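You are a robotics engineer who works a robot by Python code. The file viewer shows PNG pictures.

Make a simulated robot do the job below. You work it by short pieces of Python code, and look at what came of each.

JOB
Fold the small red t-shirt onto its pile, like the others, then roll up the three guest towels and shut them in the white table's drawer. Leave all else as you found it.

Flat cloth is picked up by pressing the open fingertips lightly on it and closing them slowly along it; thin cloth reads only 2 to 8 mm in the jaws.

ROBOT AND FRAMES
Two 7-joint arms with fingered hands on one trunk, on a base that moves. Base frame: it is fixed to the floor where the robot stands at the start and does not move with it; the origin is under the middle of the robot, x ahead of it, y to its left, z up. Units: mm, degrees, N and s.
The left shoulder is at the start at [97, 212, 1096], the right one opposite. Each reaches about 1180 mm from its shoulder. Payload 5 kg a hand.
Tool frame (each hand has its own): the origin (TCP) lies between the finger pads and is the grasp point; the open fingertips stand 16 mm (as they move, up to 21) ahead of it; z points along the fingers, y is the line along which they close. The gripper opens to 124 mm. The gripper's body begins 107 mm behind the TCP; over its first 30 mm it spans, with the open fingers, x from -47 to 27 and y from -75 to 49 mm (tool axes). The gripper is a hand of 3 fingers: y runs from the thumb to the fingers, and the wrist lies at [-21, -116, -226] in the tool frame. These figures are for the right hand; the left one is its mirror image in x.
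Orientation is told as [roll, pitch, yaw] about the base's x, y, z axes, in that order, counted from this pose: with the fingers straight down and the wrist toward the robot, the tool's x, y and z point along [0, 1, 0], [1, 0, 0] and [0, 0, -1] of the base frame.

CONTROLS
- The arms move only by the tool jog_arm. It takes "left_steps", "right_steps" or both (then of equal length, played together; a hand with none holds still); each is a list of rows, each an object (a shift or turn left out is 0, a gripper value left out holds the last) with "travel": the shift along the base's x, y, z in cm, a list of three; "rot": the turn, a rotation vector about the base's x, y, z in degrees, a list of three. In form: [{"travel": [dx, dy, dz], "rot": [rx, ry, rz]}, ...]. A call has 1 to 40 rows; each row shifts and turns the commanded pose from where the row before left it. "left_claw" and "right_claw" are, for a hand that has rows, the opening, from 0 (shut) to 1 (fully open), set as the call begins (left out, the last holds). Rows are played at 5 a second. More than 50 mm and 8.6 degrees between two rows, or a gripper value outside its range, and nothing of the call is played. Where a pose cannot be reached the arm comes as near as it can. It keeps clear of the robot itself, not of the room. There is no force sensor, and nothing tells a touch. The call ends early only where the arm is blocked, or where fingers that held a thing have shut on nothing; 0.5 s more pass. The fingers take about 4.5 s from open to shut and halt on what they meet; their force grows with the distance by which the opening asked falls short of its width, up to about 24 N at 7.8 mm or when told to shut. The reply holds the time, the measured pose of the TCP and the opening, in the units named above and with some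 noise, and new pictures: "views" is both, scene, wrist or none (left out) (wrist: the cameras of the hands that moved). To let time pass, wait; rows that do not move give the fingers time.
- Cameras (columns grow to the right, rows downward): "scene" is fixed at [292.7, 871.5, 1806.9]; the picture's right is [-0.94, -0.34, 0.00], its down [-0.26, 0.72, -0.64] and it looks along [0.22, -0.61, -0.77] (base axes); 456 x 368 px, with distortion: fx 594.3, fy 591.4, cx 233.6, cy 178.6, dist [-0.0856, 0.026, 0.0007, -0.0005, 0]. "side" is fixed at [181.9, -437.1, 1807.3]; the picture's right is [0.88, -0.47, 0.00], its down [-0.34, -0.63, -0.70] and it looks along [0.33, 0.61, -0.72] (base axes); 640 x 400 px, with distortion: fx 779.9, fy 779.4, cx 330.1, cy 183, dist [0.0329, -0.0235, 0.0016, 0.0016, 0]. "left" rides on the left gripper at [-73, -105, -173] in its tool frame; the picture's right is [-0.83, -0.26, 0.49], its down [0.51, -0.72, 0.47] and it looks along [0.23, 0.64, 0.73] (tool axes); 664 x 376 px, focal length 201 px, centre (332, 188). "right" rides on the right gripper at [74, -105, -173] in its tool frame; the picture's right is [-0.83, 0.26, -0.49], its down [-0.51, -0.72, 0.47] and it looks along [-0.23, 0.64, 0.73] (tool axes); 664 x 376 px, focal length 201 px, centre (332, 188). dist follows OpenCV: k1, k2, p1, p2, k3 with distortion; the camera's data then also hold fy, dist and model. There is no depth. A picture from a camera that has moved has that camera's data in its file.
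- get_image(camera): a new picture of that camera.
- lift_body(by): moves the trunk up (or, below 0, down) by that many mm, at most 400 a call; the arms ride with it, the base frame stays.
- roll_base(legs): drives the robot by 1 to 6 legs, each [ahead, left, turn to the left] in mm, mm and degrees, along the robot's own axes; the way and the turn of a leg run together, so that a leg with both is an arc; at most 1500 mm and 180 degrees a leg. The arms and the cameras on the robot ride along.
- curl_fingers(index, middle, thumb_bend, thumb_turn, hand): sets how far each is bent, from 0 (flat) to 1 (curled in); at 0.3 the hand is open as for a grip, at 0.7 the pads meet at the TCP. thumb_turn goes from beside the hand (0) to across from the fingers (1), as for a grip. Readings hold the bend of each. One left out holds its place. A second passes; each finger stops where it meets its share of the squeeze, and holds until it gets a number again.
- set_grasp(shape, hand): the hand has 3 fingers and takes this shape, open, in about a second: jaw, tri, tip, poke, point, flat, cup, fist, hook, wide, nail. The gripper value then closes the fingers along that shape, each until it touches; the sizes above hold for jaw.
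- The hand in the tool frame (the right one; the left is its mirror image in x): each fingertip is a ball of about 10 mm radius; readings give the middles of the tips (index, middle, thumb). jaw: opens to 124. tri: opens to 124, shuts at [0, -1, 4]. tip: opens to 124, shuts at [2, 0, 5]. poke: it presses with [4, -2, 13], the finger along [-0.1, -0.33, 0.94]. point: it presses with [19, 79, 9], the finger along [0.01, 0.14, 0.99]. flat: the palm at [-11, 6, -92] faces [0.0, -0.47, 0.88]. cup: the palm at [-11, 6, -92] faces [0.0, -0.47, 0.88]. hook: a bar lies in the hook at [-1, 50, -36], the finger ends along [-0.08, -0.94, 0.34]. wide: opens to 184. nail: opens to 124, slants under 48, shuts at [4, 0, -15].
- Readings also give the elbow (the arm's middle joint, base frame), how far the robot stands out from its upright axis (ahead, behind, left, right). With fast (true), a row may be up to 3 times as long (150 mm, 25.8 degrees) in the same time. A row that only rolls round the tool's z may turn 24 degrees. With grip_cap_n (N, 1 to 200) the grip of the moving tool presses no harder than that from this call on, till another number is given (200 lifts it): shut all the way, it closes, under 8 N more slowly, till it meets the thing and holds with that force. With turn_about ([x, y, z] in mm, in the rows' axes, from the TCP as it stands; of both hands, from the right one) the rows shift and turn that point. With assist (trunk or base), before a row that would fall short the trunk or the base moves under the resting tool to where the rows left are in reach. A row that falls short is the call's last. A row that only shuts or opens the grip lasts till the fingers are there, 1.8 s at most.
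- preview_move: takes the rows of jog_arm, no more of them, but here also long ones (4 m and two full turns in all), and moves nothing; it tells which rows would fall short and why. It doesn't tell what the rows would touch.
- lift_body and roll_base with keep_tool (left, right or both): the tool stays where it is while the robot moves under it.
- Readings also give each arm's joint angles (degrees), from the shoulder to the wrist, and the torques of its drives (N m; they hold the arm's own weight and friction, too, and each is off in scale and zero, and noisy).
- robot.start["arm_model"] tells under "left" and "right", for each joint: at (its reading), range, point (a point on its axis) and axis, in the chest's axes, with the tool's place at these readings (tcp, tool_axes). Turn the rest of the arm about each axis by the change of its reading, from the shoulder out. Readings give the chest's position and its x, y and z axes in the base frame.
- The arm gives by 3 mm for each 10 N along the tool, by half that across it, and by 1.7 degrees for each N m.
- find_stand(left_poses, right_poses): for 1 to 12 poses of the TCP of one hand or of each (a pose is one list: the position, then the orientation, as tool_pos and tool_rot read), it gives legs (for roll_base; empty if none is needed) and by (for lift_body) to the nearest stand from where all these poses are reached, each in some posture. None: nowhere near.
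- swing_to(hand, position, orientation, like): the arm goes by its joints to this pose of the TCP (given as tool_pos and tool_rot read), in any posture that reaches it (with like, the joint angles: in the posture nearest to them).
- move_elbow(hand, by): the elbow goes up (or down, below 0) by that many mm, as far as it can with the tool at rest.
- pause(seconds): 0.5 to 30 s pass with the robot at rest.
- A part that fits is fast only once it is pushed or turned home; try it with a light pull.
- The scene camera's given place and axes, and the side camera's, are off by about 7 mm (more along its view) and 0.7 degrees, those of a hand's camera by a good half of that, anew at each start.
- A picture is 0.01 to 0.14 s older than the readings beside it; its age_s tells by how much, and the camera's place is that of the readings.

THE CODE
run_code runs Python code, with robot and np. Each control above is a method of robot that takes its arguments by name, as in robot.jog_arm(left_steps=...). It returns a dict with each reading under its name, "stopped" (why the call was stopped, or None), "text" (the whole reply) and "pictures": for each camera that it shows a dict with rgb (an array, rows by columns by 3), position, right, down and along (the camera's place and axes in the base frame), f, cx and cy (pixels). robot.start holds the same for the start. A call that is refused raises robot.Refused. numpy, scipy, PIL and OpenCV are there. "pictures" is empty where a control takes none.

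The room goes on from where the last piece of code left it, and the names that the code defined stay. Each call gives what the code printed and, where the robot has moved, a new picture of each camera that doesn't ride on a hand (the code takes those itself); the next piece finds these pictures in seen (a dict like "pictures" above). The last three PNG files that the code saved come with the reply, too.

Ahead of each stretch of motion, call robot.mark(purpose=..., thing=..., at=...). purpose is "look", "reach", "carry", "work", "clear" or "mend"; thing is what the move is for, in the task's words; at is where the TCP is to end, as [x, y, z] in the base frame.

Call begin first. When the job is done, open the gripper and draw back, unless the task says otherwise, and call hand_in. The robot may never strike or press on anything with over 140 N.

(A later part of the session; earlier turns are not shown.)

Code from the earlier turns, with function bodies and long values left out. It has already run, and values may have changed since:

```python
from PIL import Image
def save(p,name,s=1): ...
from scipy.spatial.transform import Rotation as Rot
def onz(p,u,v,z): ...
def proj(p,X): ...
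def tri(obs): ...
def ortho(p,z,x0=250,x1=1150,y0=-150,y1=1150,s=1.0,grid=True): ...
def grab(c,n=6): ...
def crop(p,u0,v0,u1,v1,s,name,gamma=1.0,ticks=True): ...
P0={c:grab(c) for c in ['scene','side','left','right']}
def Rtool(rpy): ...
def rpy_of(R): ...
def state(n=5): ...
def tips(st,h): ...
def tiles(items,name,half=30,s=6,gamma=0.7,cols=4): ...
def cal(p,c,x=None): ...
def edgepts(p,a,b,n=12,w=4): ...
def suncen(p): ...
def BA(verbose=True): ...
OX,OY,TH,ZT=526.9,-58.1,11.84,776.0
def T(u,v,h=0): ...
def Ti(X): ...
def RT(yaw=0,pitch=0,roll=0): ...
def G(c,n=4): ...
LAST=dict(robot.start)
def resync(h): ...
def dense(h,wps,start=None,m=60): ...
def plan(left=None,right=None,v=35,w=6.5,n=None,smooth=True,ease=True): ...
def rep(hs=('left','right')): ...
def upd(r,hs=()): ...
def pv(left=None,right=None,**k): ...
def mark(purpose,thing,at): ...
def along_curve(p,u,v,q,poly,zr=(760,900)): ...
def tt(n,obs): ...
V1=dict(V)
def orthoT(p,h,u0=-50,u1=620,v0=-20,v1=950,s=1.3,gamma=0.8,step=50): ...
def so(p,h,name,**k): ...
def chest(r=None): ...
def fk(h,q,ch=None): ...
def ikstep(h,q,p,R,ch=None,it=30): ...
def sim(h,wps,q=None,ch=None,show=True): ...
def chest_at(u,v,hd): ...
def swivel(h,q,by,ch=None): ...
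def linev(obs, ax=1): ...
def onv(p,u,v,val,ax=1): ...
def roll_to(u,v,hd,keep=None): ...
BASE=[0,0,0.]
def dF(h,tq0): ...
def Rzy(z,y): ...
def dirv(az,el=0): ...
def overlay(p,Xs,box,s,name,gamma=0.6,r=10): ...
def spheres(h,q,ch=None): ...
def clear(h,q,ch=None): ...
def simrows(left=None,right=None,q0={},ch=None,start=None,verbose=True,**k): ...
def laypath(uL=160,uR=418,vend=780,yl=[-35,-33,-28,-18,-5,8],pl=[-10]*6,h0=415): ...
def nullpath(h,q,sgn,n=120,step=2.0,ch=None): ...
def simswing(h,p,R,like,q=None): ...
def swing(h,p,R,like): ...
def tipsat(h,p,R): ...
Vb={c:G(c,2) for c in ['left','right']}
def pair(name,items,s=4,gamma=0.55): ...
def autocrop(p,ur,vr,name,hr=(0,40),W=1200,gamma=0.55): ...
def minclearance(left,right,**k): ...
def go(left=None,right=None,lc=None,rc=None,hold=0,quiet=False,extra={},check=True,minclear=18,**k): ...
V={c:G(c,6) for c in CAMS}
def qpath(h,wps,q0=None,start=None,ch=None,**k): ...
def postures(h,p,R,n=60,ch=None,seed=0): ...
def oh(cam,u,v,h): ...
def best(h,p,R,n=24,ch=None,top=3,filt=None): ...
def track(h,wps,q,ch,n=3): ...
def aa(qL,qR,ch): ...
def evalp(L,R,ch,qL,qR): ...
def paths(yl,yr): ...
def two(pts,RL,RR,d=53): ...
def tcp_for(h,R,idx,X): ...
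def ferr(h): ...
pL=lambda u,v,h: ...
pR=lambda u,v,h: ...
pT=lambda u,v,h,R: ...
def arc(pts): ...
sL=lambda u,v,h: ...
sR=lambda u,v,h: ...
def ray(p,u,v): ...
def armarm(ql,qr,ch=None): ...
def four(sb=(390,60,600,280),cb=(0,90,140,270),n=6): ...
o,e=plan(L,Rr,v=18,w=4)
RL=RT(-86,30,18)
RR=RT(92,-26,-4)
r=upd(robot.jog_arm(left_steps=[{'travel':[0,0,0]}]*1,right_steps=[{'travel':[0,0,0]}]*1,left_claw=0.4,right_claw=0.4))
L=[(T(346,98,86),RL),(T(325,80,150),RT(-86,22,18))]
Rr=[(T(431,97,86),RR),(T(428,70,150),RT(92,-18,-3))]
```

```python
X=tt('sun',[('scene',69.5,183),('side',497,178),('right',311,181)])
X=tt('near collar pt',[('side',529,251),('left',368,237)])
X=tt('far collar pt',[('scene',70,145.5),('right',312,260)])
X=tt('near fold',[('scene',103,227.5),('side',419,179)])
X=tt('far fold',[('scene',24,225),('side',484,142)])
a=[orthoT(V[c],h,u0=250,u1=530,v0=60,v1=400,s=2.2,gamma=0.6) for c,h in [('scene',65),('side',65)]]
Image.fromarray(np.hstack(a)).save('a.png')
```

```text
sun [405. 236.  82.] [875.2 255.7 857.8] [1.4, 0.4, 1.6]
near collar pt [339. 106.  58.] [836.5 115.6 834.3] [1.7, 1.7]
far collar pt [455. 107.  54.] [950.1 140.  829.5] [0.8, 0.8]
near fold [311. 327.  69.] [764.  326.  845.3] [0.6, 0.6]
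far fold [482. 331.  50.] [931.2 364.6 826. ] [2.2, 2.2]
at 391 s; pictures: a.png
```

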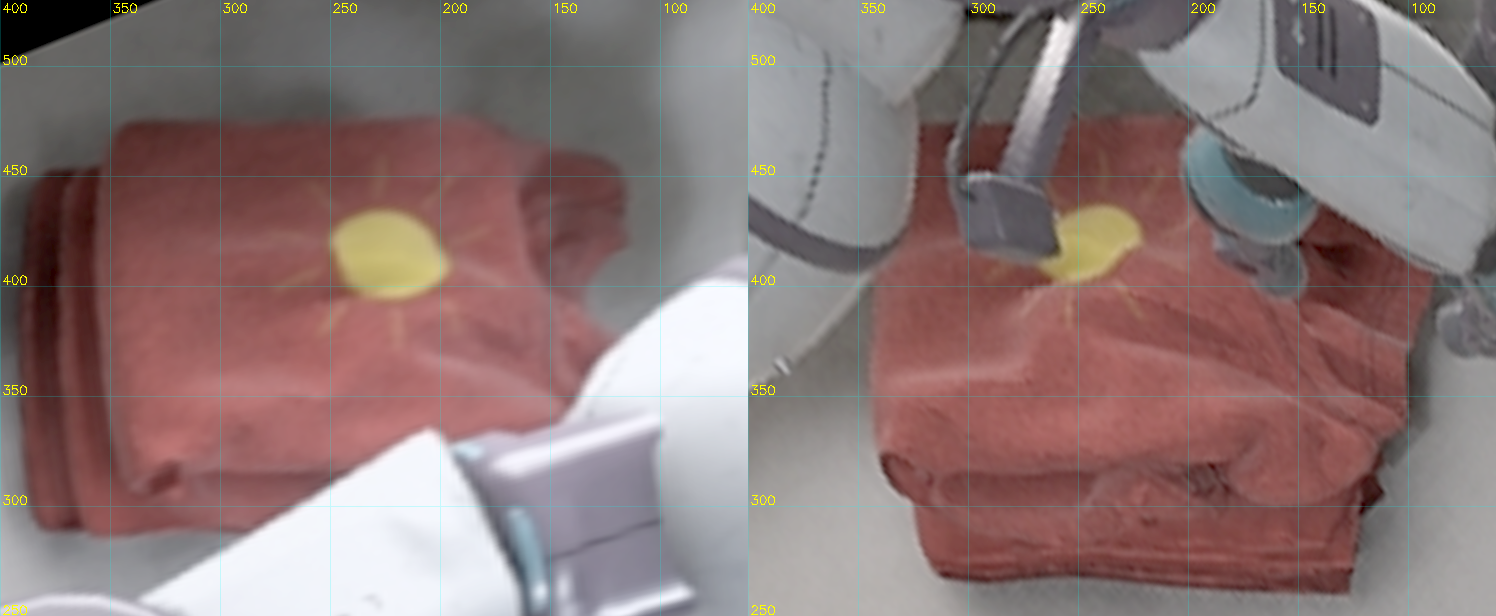

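```python
import os
print(LAST['text'])
print(sorted(os.listdir('.'))[:60])
def haspic(o,d=0):
    if isinstance(o,dict):
        if 'rgb' in o: return True
        return d<2 and any(haspic(x,d+1) for x in o.values())
    return False
for k,v in list(globals().items()):
    if not k.startswith('__') and haspic(v): print(k, list(v.keys())[:12])
print(robot.start['arm_model']['left'])
```

```text
time: 390.5
left_tool_pos: [827.7, 88.2, 926.7]
left_tool_rot: [18.3, 21.8, -74.0]
left_width: 49.3
left_shape: jaw
left_bend: [0.54, 0.54, 0.54, 1.0]
left_fingertips: [[-7.8, 33.6, 5.0], [15.8, 34.0, 4.2], [-0.6, -35.4, 2.6]]
left_joint angles: [98.1, 8.3, -64.8, 94.6, 57.1, -92.6, -23.5]
left_joint torques: [36.38, -4.47, 21.26, 6.95, 0.07, 0.56, 0.09]
left_elbow: [548.0, 450.0, 1023.2]
right_tool_pos: [930.8, 98.3, 926.6]
right_tool_rot: [-3.2, -18.0, 103.8]
right_width: 50.5
right_shape: jaw
right_bend: [0.54, 0.54, 0.54, 1.0]
right_fingertips: [[8.9, 35.2, 4.7], [-15.7, 33.8, 4.5], [0.6, -36.5, 2.7]]
right_joint angles: [105.0, 49.4, -75.6, 79.6, 129.6, -63.7, -72.8]
right_joint torques: [57.67, 9.89, 24.35, 5.2, 1.33, 0.37, -0.25]
right_elbow: [639.0, -355.0, 1108.9]
left joints allow a turn about the tool's z of: [110.0, -90.0]
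right joints allow a turn about the tool's z of: [70.0, -120.0]
trunk travel left (down, up): [-386.0, 177.0]
robot x, y, heading: [108.0, 73.6, 15.2]
stands out: [870.0, 280.0, 330.0, 640.0]
chest position: [163.3, 89.4, 1201.3]
chest axes: [[0.8317, 0.2224, -0.5088], [-0.2583, 0.9661, 0.0], [0.4915, 0.1314, 0.8609]]
['.link', '.mark', '.new', '.shown', 'a.png', 'b.png', 'c.png', 'l.png', 'left.png', 'now.json', 'o_left.png', 'o_scene.png', 'o_side.png', 'pics', 'printed.txt', 'r.png', 'right.png', 'scene.png', 'side.png']
seen ['scene', 'side']
P ['scene', 'side', 'left', 'right']
S ['position', 'right', 'down', 'along', 'f', 'cx', 'cy', 'fy', 'dist', 'model', 'age_s', 'rgb']
D ['position', 'right', 'down', 'along', 'f', 'cx', 'cy', 'fy', 'dist', 'model', 'age_s', 'rgb']
P0 ['scene', 'side', 'left', 'right']
st0 ['stopped', 'text', 'time', 'left_tool_pos', 'left_tool_rot', 'left_width', 'left_shape', 'left_bend', 'left_fingertips', 'left_joint angles', 'left_joint torques', 'left_elbow']
C0 ['scene', 'side', 'left', 'right']
LAST ['stopped', 'text', 'time', 'left_tool_pos', 'left_tool_rot', 'left_width', 'left_shape', 'left_bend', 'left_fingertips', 'left_joint angles', 'left_joint torques', 'left_elbow']
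V ['scene', 'side', 'left', 'right']
V1 ['scene', 'side', 'left', 'right']
Vb ['left', 'right']
Vn ['position', 'right', 'down', 'along', 'f', 'cx', 'cy', 'fy', 'dist', 'model', 'age_s', 'rgb']
Vm ['position', 'right', 'down', 'along', 'f', 'cx', 'cy', 'age_s', 'rgb']
{'at': [32.67, 65.26, 36.12, 125.58, 70.95, -95.95, 19.32], 'range': [[-66.0, 170.0], [-23.0, 147.0], [-147.0, 147.0], [2.0, 144.0], [-164.0, 164.0], [-115.0, 115.0], [-172.0, 172.0]], 'point': [[20.0, 127.9, 0.0], [20.0, 211.7, 0.0], [52.4, 342.1, -50.6], [142.1, 655.1, -136.7], [183.2, 640.4, 2.4], [239.3, 542.0, 280.5], [291.7, 542.2, 263.9]], 'axis': [[0.0, -1.0, 0.0], [0.8418, 0.0, 0.5398], [-0.2259, -0.9082, 0.3523], [0.8922, -0.338, -0.2994], [-0.1866, 0.3278, -0.9261], [-0.0975, -0.9442, -0.3145], [-0.953, -0.0026, 0.303]], 'slides': [False, False, False, False, False, False, False], 'tcp': [464.3, 521.2, 163.7], 'tool_axes': [[-0.0029, 1.0, -0.0007], [0.8155, 0.0028, 0.5787], [0.5787, 0.0011, -0.8155]]}
at 391 s; pictures: none, as the robot has not moved
```

```python
L=[(T(230,200,230),RT(-65,12,10)),(T(100,420,270),RT(-35,5,0)),(T(-80,680,290),RT(5,5,0)),(T(-210,850,290),RT(40,10,0))]
Rr=[(T(380,40,200),RT(80,-12,-3)),(T(310,30,230),RT(65,-6,0)),(T(230,40,240),RT(50,0,0)),(T(170,60,240),RT(40,0,0))]
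for k in range(1,5):
    Q,_=simrows(L[:k],Rr[:k],v=40,w=7)
o,e=plan(L,Rr,v=40,w=7);print(robot.preview_move(**o)['text'])
best('left',*L[-1]);
```

```text
left 6 rows err 0.2 clear (144, 'elbow', 'towels', 5) q [  93.   22.  -51.  118.   63. -102.    5.] elb [ 86. 607. 228.] wr [186. 252. 475.]
right 6 rows err 0.2 clear (84, 'wrist', 'wall2', 0) q [111.  59. -80.  96. 120. -56. -52.] elb [  -4. -369.  377.] wr [ 362. -120.  397.]
  arm-arm (49, 'hand', 'hand', 0)
left 13 rows err 0.2 clear (58, 'elbow', 'post', 11) q [  77.   52.  -22.  142.   77. -102.   30.] elb [-96. 811. 225.] wr [ 34. 492. 505.]
right 13 rows err 0.1 clear (84, 'wrist', 'wall2', 0) q [118.  67. -84. 111. 106. -53. -22.] elb [ -54. -405.  410.] wr [ 271. -105.  442.]
  arm-arm (49, 'hand', 'hand', 0)
left 21 rows err 48.8 clear (47, 'elbow', 'towels', 19) q [  13.   54.   67.  144.   87. -115.   29.] elb [-406.  836.  172.] wr [-166.  730.  529.]
right 21 rows err 0.1 clear (84, 'wrist', 'wall2', 0) q [124.  71. -86. 127.  88. -58.  11.] elb [ -85. -422.  427.] wr [172. -63. 466.]
  arm-arm (49, 'hand', 'hand', 0)
left 26 rows err 49.3 clear (48, 'elbow', 'towels', 18) q [ -16.   44.   97.  137.   78. -115.   28.] elb [-574.  778.  202.] wr [-281.  818.  532.]
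right 26 rows err 0.1 clear (84, 'wrist', 'wall2', 0) q [125.  73. -86. 138.  77. -62.  33.] elb [ -98. -428.  430.] wr [ 95. -31. 466.]
  arm-arm (49, 'hand', 'hand', 0)
left hand would fall short: row 13, 14, 15, 16, 17, 18, 19, 20, 21, 22, 23, 24, 25, 26 (row 13: joint 4 at its end (1 is at the shoulder); short by 18.0 mm and 2.0 degrees; another posture of the arm reaches the last pose; with assist the robot looks for a place from which the rows are in reach)
left fingertips at the last pose, as now bent (base frame): [[173.0, 753.0, 1056.0], [154.0, 767.0, 1056.0], [124.0, 704.0, 1070.0]]
right fingertips at the last pose, as now bent (base frame): [[696.0, 68.0, 1011.0], [714.0, 53.0, 1011.0], [658.0, 7.0, 1013.0]]
left [-210.  850.  290.] [ -27.   43.  101.  137.   81. -107.   30.] elb [-617.  769.  248.] (123, 'elbow', 'towels')
left [-210.  850.  290.] [-44.  40. 105. 137.  86. -93.  31.] elb [-671.  748.  333.] (147, 'hand', 'post')
left [-210.  850.  290.] [ 120.   19.   71.  137.  -78. -115. -112.] elb [111. 642. 425.] (116, 'fore', 'post')
at 391 s; pictures: scene, side
```

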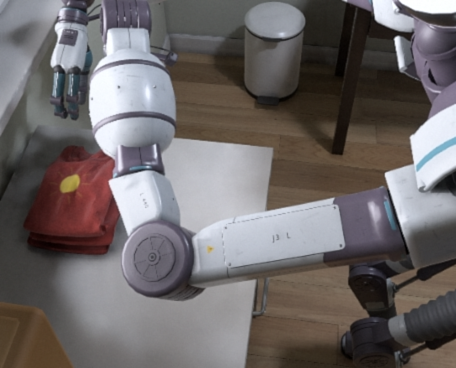

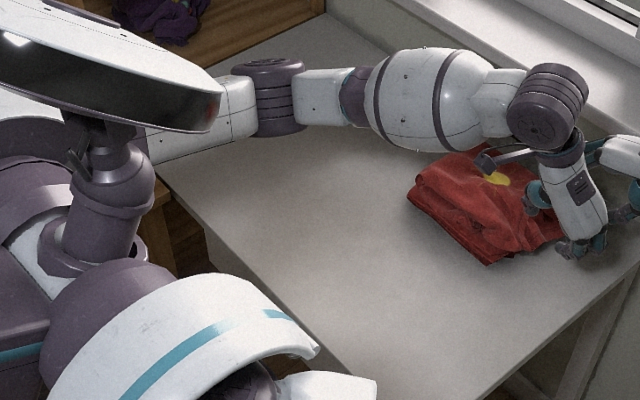

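```python
def gam(a,g=0.65): return (255*(a/255.)**g).astype(np.uint8)
a=np.vstack([P0['left']['rgb'],P0['right']['rgb']]);Image.fromarray(gam(a)).resize((1328,1504),Image.BICUBIC).save('a.png')
a=np.vstack([Vb['left']['rgb'],Vb['right']['rgb']]);Image.fromarray(gam(a)).resize((1328,1504),Image.BICUBIC).save('b.png')
Image.fromarray(gam(P0['side']['rgb'])).resize((1280,800),Image.BICUBIC).save('c.png')
for D_ in (P0,Vb):
    for c in ['left','right']: print(c,Ti(np.array(D_[c]['position'])).round(0),np.round(D_[c]['along'],2))
```

```text
left [ 28. 511. 368.] [ 0.64  0.23 -0.74]
right [ 16.  31. 400.] [ 0.64 -0.24 -0.73]
left [ 52. 700. 195.] [ 0.59  0.42 -0.69]
right [280. 704. 186.] [ 0.65  0.36 -0.67]
at 391 s; pictures: a.png, b.png, c.png
```

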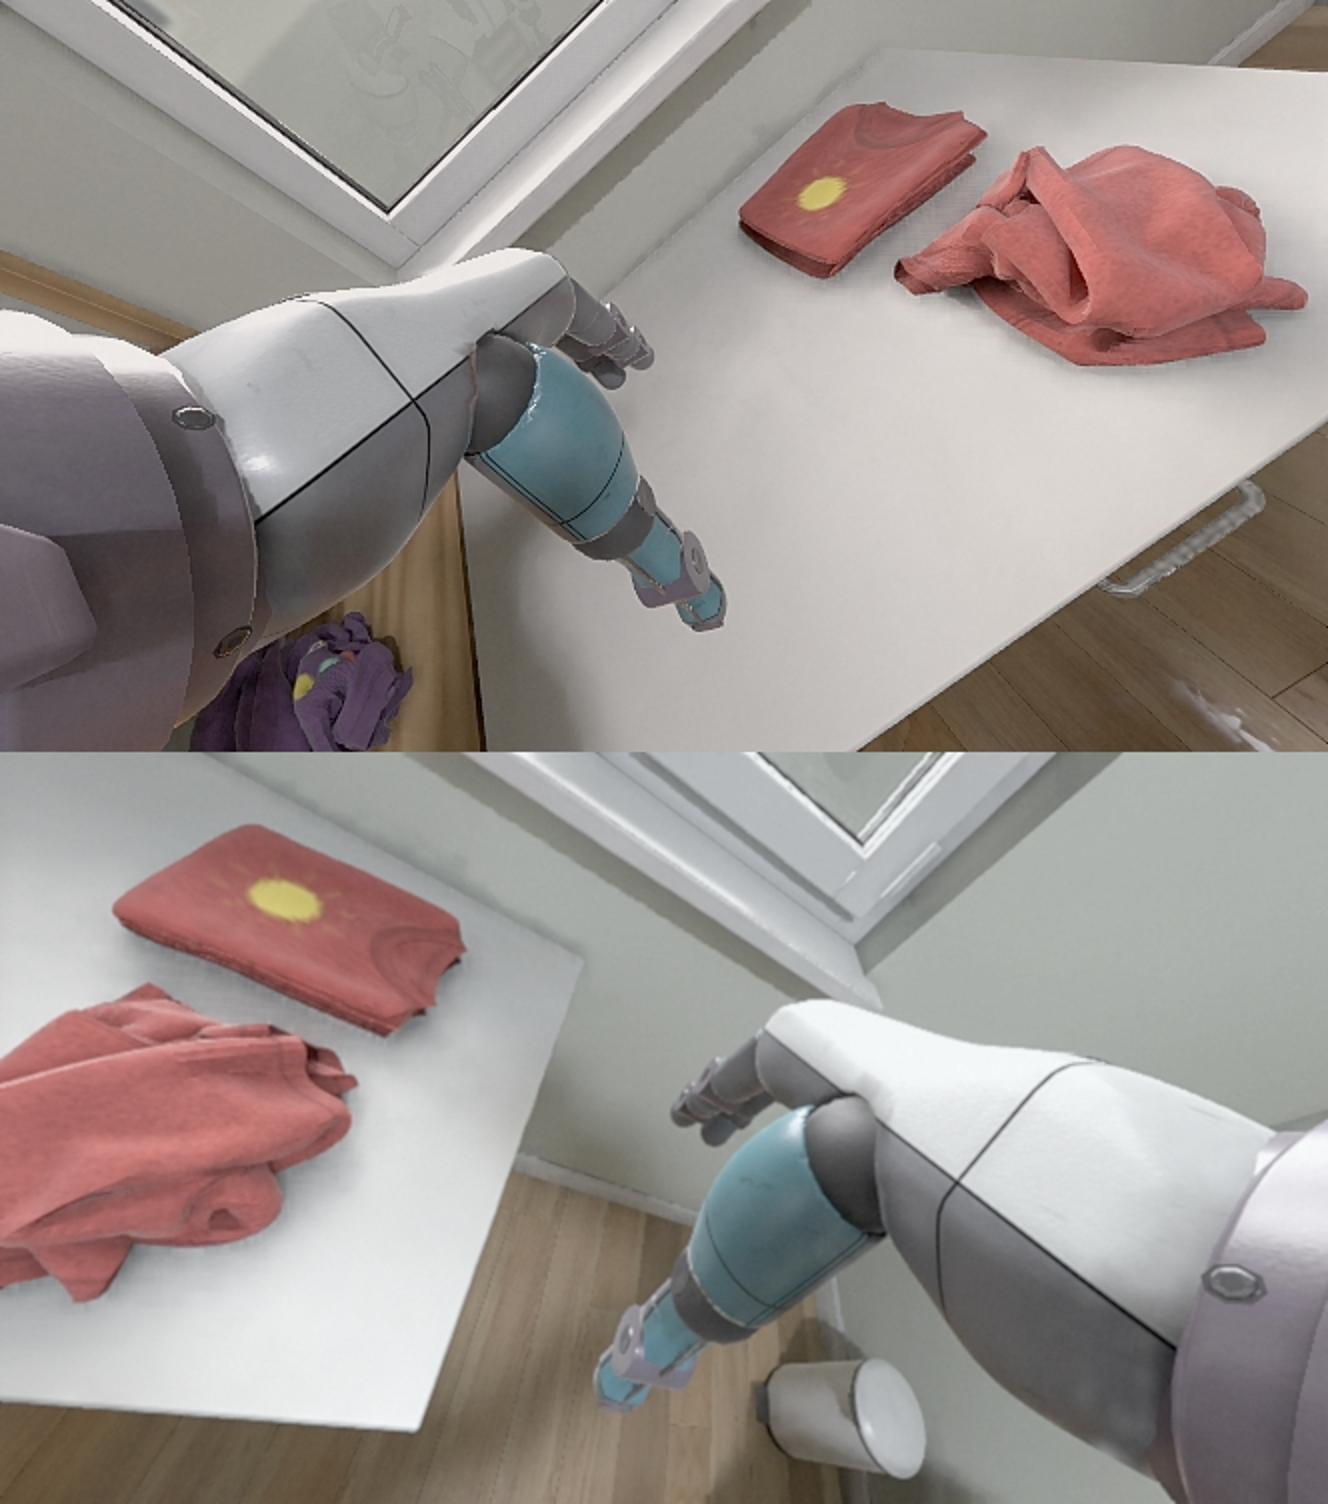

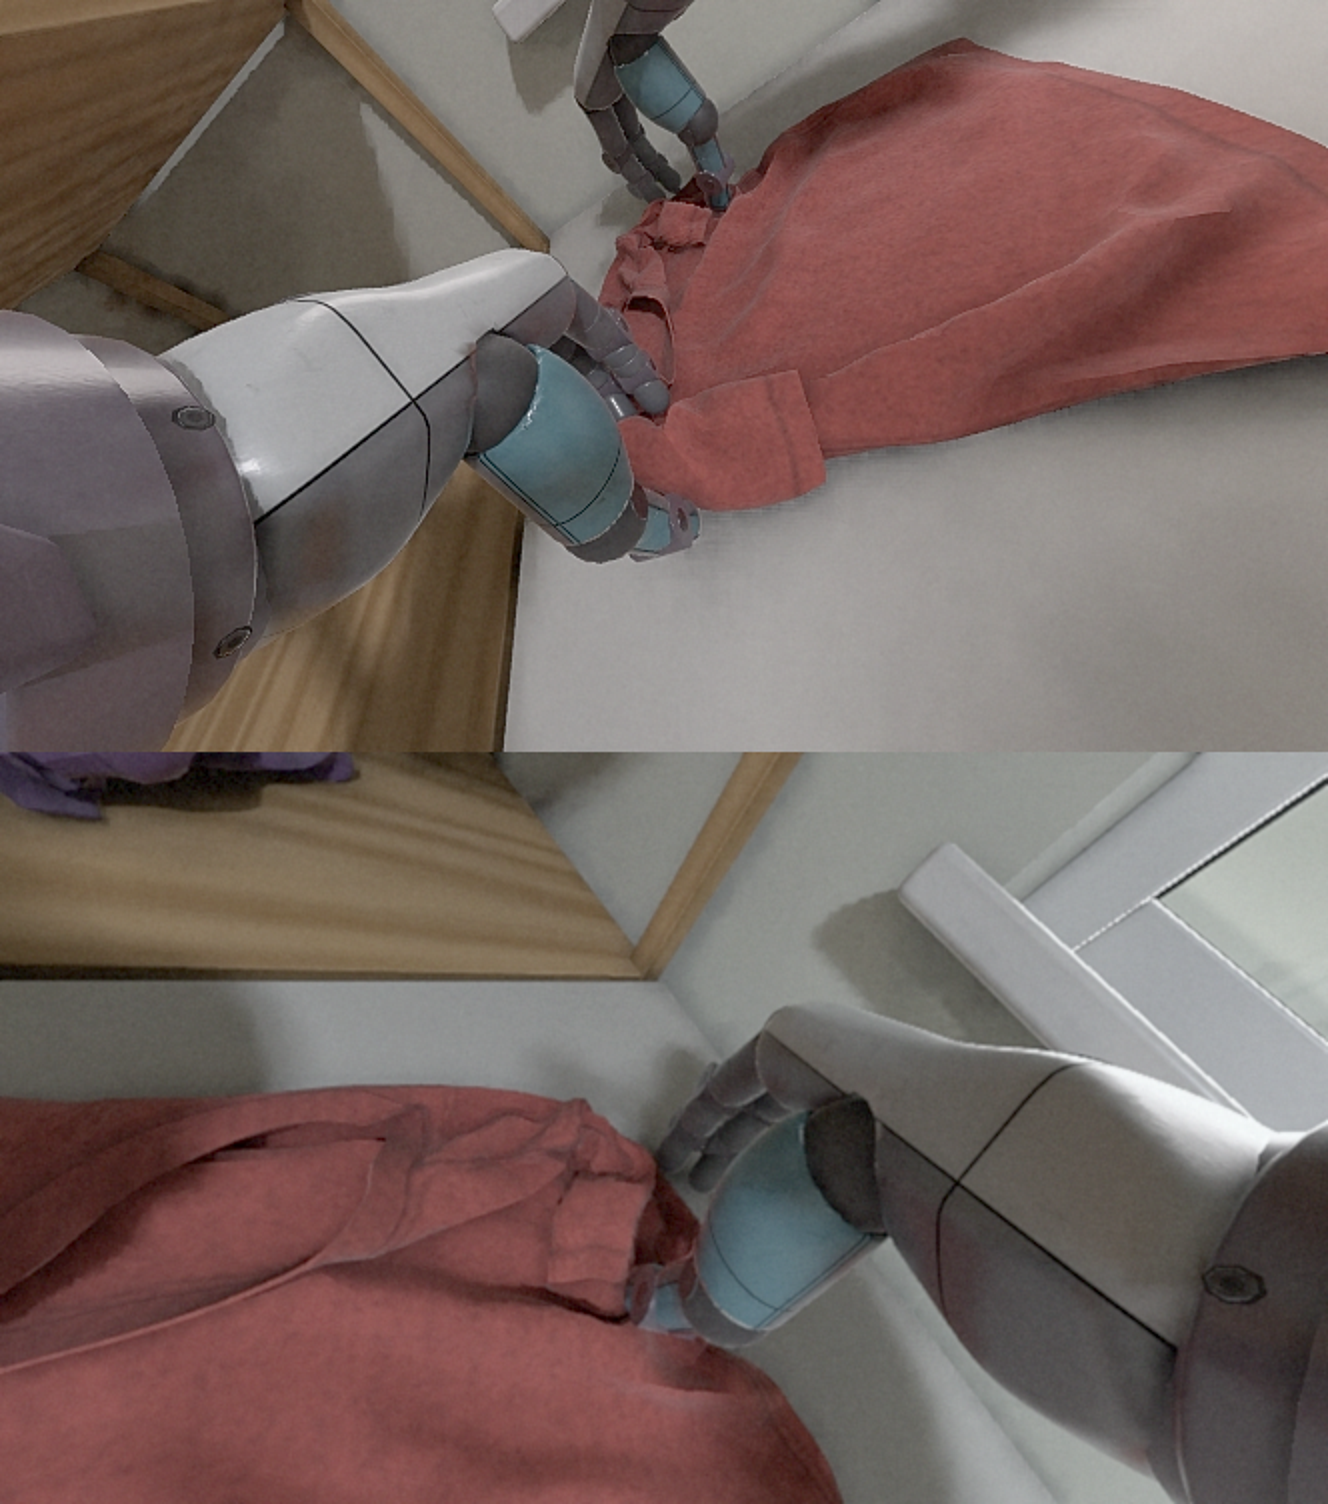

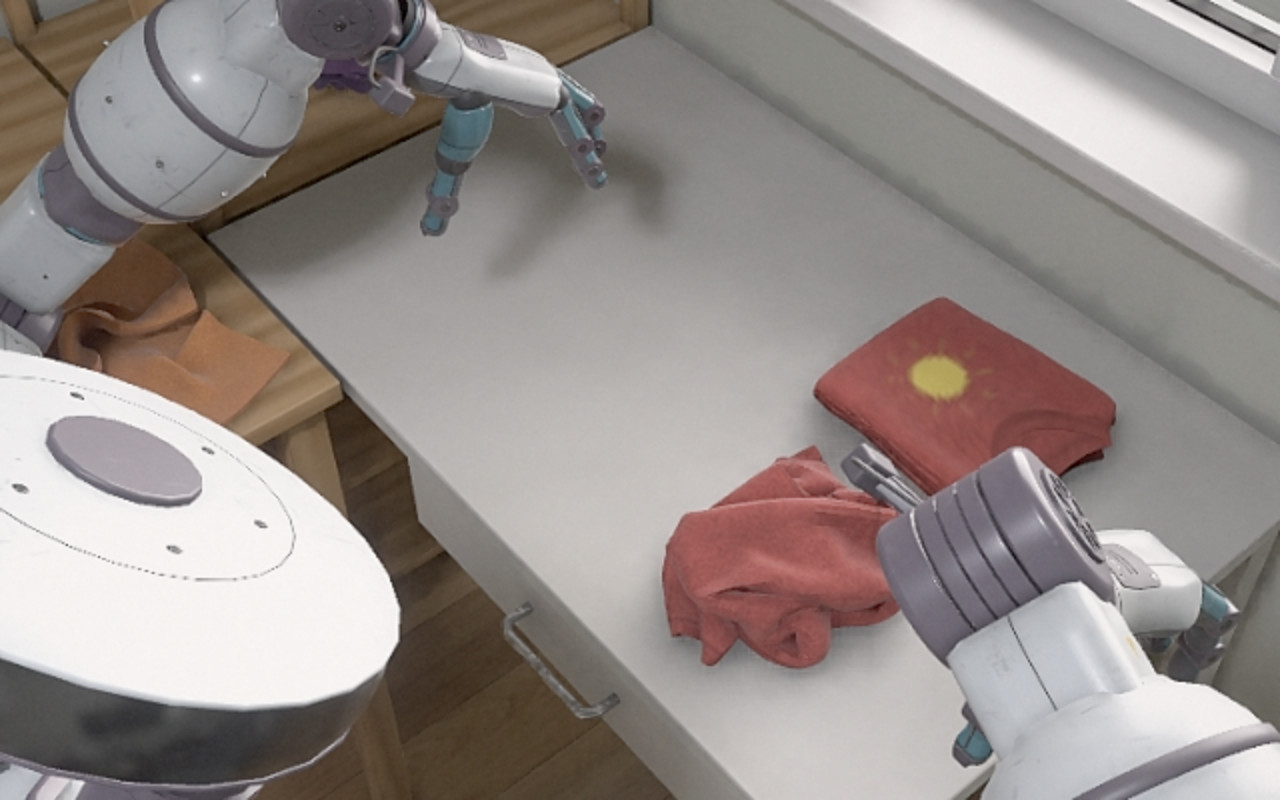

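```python
print('dark leg',Ti(onz(V['scene'],337,153,0)).round(0),'bin',Ti(onz(V['scene'],270,100,0)).round(0),'wheel',Ti(onz(V['scene'],362,355,30)).round(0))
def rel(a,l,h,base=None):
    x,y,hd=base if base is not None else BASE
    return np.array([x,y,0])+Rot.from_euler('z',hd,degrees=True).apply([a,l,0])+[0,0,ZT+h]
def after(X,u,v,hd):
    x,y,h0=BASE;P_=T(u,v);P_[2]=0
    return Ti(Rot.from_euler('z',hd+TH-h0,degrees=True).apply(np.array(X)-[x,y,0])+P_)
L=[(T(300,130,210),RT(-70,14,12)),(T(290,250,260),RT(-35,8,4)),(T(285,370,270),RT(5,8,0))]
Rr=[(T(400,40,200),RT(78,-12,-3)),(T(340,20,245),RT(42,-2,0)),(T(270,20,270),RT(5,8,0))]
Q,E=simrows(L,Rr,v=35,w=7.5)
o,e=plan(L,Rr,v=35,w=7.5);print(robot.preview_move(**o)['text'])
for h in Q:
    x,Rx,pts,ax=fk(h,Q[h]);print(h,'tcp',after(x,-470,170,70).round(0),'elb',after(pts[3],-470,170,70).round(0),'sh',after(pts[1],-470,170,70).round(0))
for s in np.linspace(0,1,6):
    ch=chest_at(-383-87*s,215-45*s,3.4+66.6*s);print(round(s,1),clear('left',Q['left'],ch),clear('right',Q['right'],ch))
```

```text
dark leg [-233. -727. -776.] bin [   73. -1009.  -776.] wheel [-335.  156. -746.]
left 15 rows err 0.2 clear (116, 'elbow', 'towels', 12) q [  92.   34.  -42.  119.   51. -115.   57.] elb [ 39. 701. 245.] wr [200. 384. 509.]
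right 15 rows err 0.1 clear (86, 'wrist', 'wall2', 0) q [132.  63. -91. 124.  75. -80.  60.] elb [ -33. -389.  465.] wr [189.  -9. 509.]
  arm-arm (37, 'hand', 'hand', 3)
every row is in reach
left fingertips at the last pose, as now bent (base frame): [[763.0, 366.0, 1037.0], [756.0, 389.0, 1037.0], [695.0, 353.0, 1049.0]]
right fingertips at the last pose, as now bent (base frame): [[817.0, 35.0, 1037.0], [823.0, 11.0, 1037.0], [752.0, 7.0, 1048.0]]
left tcp [-347.  845.  270.] elb [-749.  750.  245.] sh [-644.  314.  415.]
right tcp [-32. 692. 270.] elb [223. 252. 465.] sh [-246.  167.  415.]
0.0 (129, 'elbow', 'towels') (236, 'hand', 'sill')
0.2 (90, 'elbow', 'post') (230, 'hand', 'sill')
0.4 (120, 'elbow', 'towels') (256, 'hand', 'sill')
0.6 (114, 'hand', 'post') (291, 'elbow', 'wall2')
0.8 (120, 'elbow', 'towels') (262, 'hand', 'board1')
1.0 (126, 'elbow', 'towels') (149, 'hand', 'post')
at 391 s; pictures: scene, side
```

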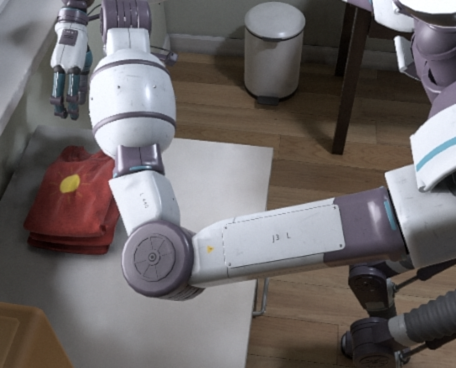

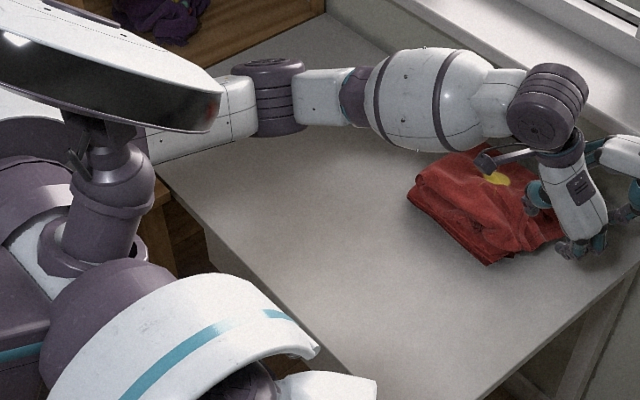

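```python
V['right']=G('right',6)
Image.fromarray(gam(V['right']['rgb'])).resize((1328,752),Image.BICUBIC).save('a.png')
print(proj(V['right'],[T(-700,750,0),T(-400,750,0),T(-100,750,0),T(-700,750,300)]))
print(sorted(os.listdir('pics'))[-5:],len(os.listdir('pics')))
for n_ in ['Vn','Vm']:
    p=globals()[n_];print(n_,Ti(np.array(p['position'])).round(0),np.round(p['along'],2),p['rgb'].shape)
for c in ['left','right']: p=V1[c];print(c,Ti(np.array(p['position'])).round(0),np.round(p['along'],2))
```

```text
[[  14.22542948 -109.26882691]
 [ 124.22758535  -23.83943691]
 [ 212.02210195   44.34315406]
 [  -9.73720609 -300.82752994]]
['997_side.png', '998_side.json', '998_side.png', '999_side.json', '999_side.png'] 3108
Vn [-414. -297. 1034.] [ 0.33  0.61 -0.72] (400, 640, 3)
Vm [ 95. 467. 308.] [ 0.49  0.51 -0.71] (376, 664, 3)
left [ 26. 512. 367.] [ 0.64  0.23 -0.74]
right [ 37. 245. 573.] [ 0.6   0.59 -0.54]
at 391 s; pictures: a.png
```

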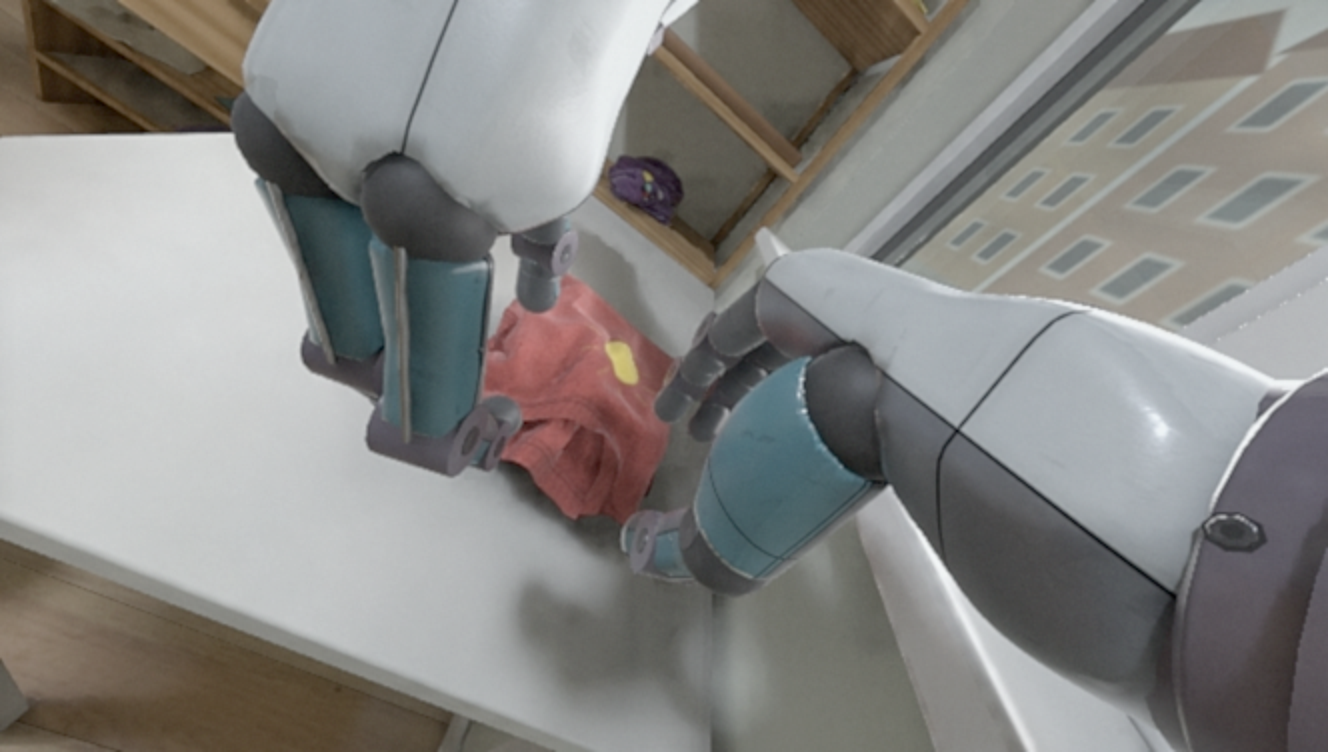

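```python
import json,glob
fs=[f for f in glob.glob('pics/*_left.json')+glob.glob('pics/*_right.json')]
print(len(fs));print(open(fs[0]).read())
```

```text
784
{"position": [809.2, 650.0, 1017.2], "right": [0.5526, -0.6708, -0.4946], "down": [-0.8161, -0.3153, -0.4842], "along": [0.1689, 0.6712, -0.7217], "f": 200.8, "cx": 332.0, "cy": 188.0, "age_s": 0.038}
at 391 s; pictures: none, as the robot has not moved
```

```python
def loadpic(f):
    d=json.load(open(f));d={k:(np.array(v) if isinstance(v,list) else v) for k,v in d.items()}
    d['rgb']=np.array(Image.open(f[:-4]+'png').convert('RGB'));return d
pts_=np.array([T(u,v,h) for u in (-1000,-800,-600,-400) for v in (700,900,1100) for h in (0,200)])
res=[];seenpos=[]
for f in sorted(fs,key=lambda f:int(os.path.basename(f).split('_')[0])):
    d=json.load(open(f));d={k:(np.array(v) if isinstance(v,list) else v) for k,v in d.items()}
    if any(np.linalg.norm(d['position']-s)<8 for s in seenpos): continue
    seenpos.append(d['position'])
    uv=proj(d,pts_);z=(pts_-d['position'])@d['along']
    ok=(z>0)&(uv[:,0]>0)&(uv[:,0]<664)&(uv[:,1]>0)&(uv[:,1]<376)
    res.append((int(ok.sum()),f,Ti(d['position']).round(0)))
res.sort(key=lambda a:-a[0])
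for r in res[:10]: print(r)
ims=[gam(loadpic(r[1])['rgb']) for r in res[:6]]
Image.fromarray(np.vstack([np.hstack(ims[i:i+2]) for i in (0,2,4)])).save('a.png')
```

```text
(24, 'pics/910_right.json', array([316., 389., 192.]))
(24, 'pics/929_right.json', array([354., 390., 203.]))
(13, 'pics/131_right.json', array([181., 393., 680.]))
(12, 'pics/671_left.json', array([337., 632., 242.]))
(10, 'pics/899_right.json', array([169., 392., 231.]))
(9, 'pics/115_right.json', array([ 93., 188., 579.]))
(6, 'pics/688_left.json', array([334., 674., 226.]))
(3, 'pics/1326_right.json', array([349., 367., 246.]))
(3, 'pics/1558_right.json', array([373.,  34., 358.]))
(3, 'pics/1585_right.json', array([372., 130., 430.]))
at 391 s; pictures: a.png
```

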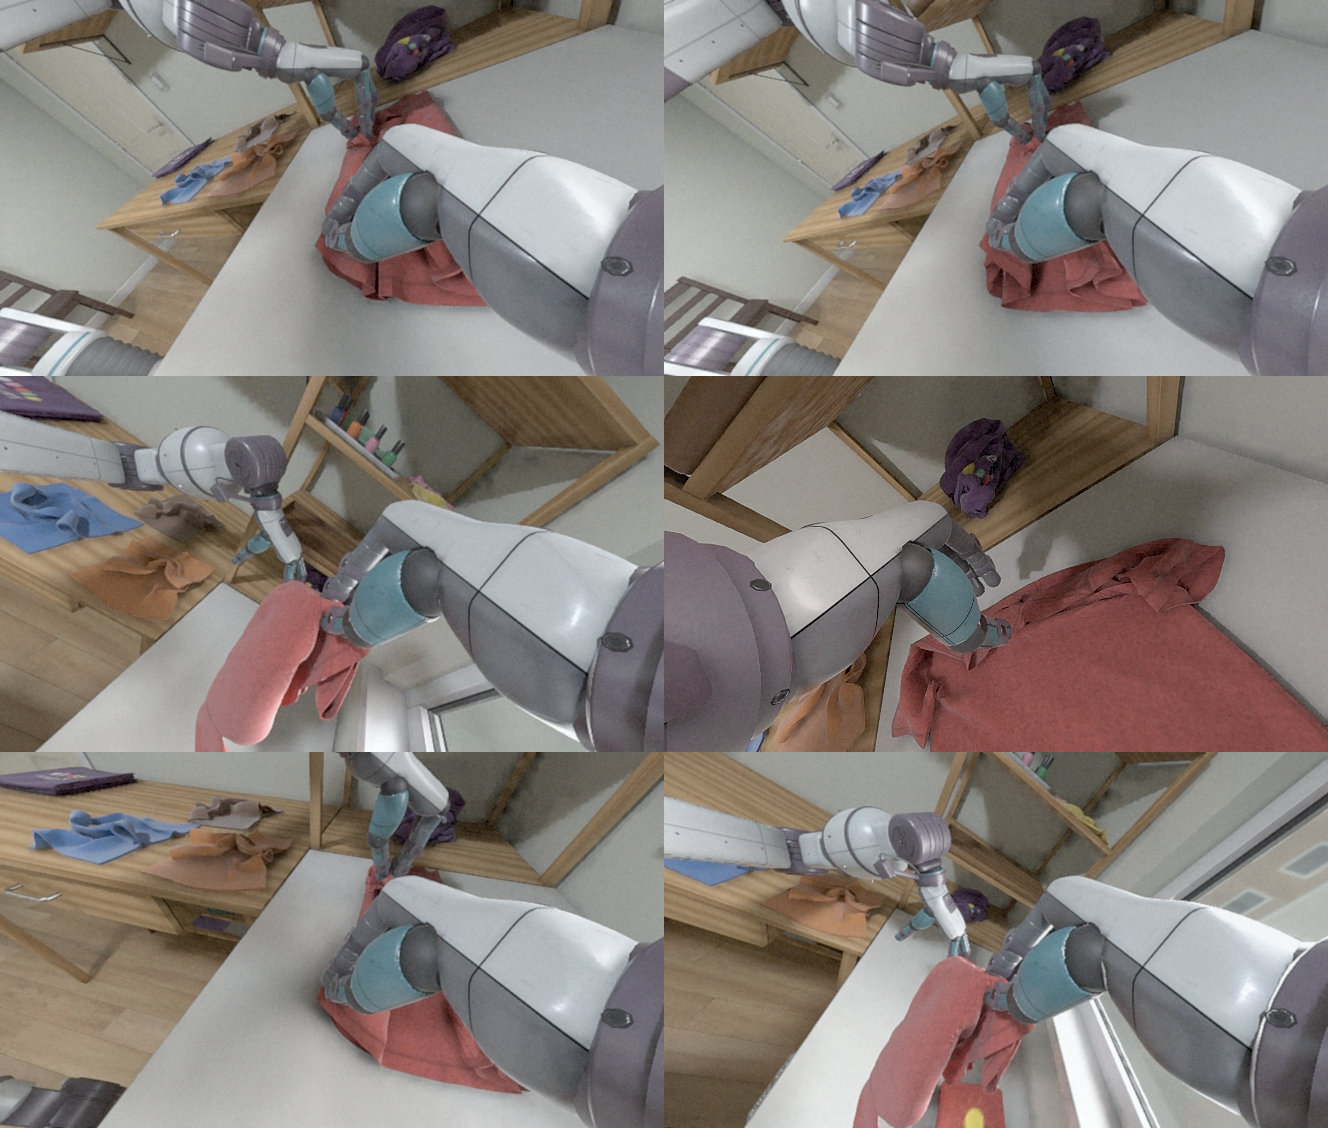

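```python
def avgpic(n0,c,k=4):
    ps=[]
    for n in range(n0,n0+12):
        f=f'pics/{n}_{c}.json'
        if os.path.exists(f):
            p=loadpic(f)
            if not ps or np.linalg.norm(p['position']-ps[0]['position'])<1.5: ps.append(p)
    p=dict(ps[0]);p['rgb']=np.mean([q['rgb'] for q in ps],0).astype(np.uint8);return cal(p,c)
pA=avgpic(131,'right');pB=avgpic(910,'right');pC=avgpic(899,'right')
a=[orthoT(p,5,u0=-1250,u1=50,v0=600,v1=1400,s=0.85,gamma=0.7,step=100) for p in (pA,pC)]
Image.fromarray(np.hstack(a)).save('a.png')
crop(pB,0,180,240,376,5,'b.png',0.7)
print('chair foot',Ti(onz(pB,160,322,0)).round(0),'desk corner',Ti(onz(pB,97,226,ZT-5)).round(0))
```

```text
chair foot [-1615.   406.  -776.] desk corner [-1257.   660.    -5.]
at 391 s; pictures: a.png, b.png
```

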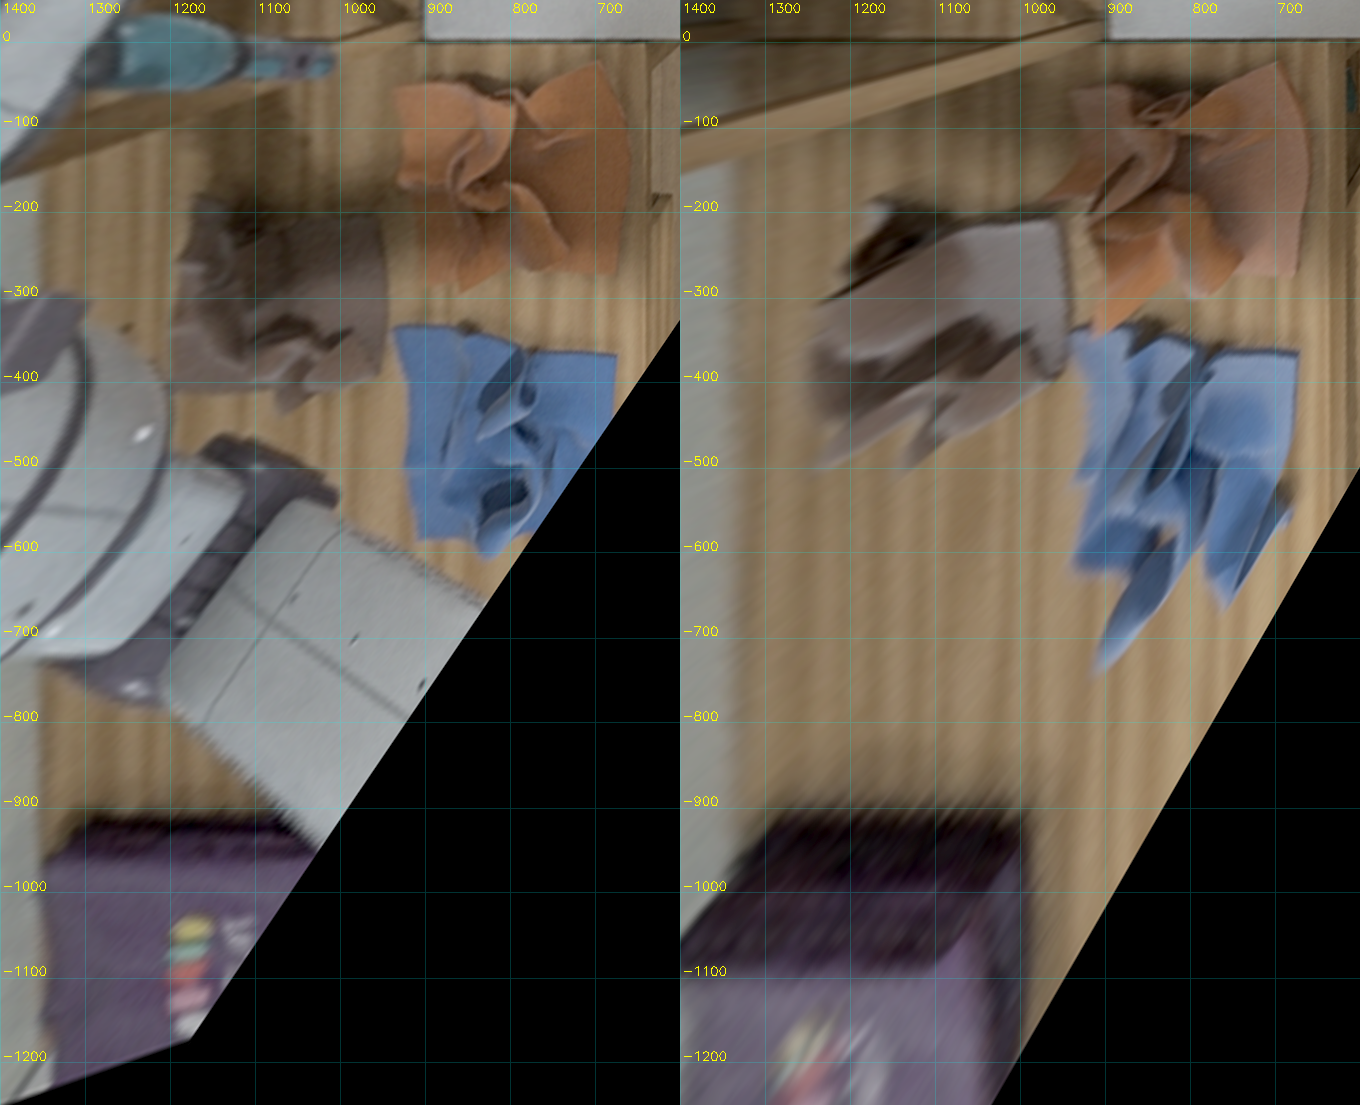

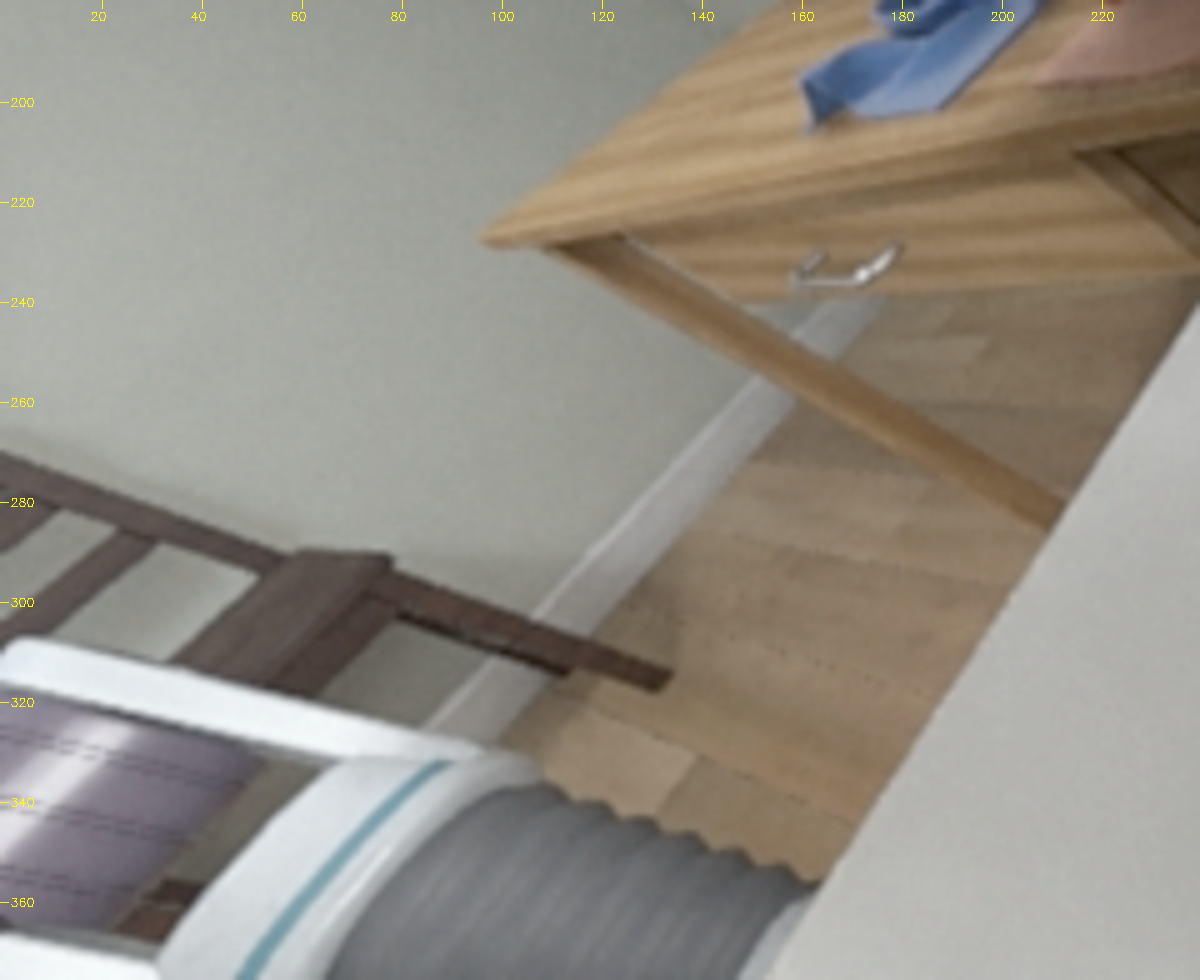

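```python
PS={c:cal(P0[c],c) for c in ['scene','side','left','right']}
crop(PS['side'],190,200,350,400,5,'a.png',0.7)
crop(PS['left'],520,210,664,330,8,'b.png',0.7)
crop(PS['scene'],220,230,320,340,8,'c.png',0.7)
```

```text
at 391 s; pictures: a.png, b.png, c.png
```

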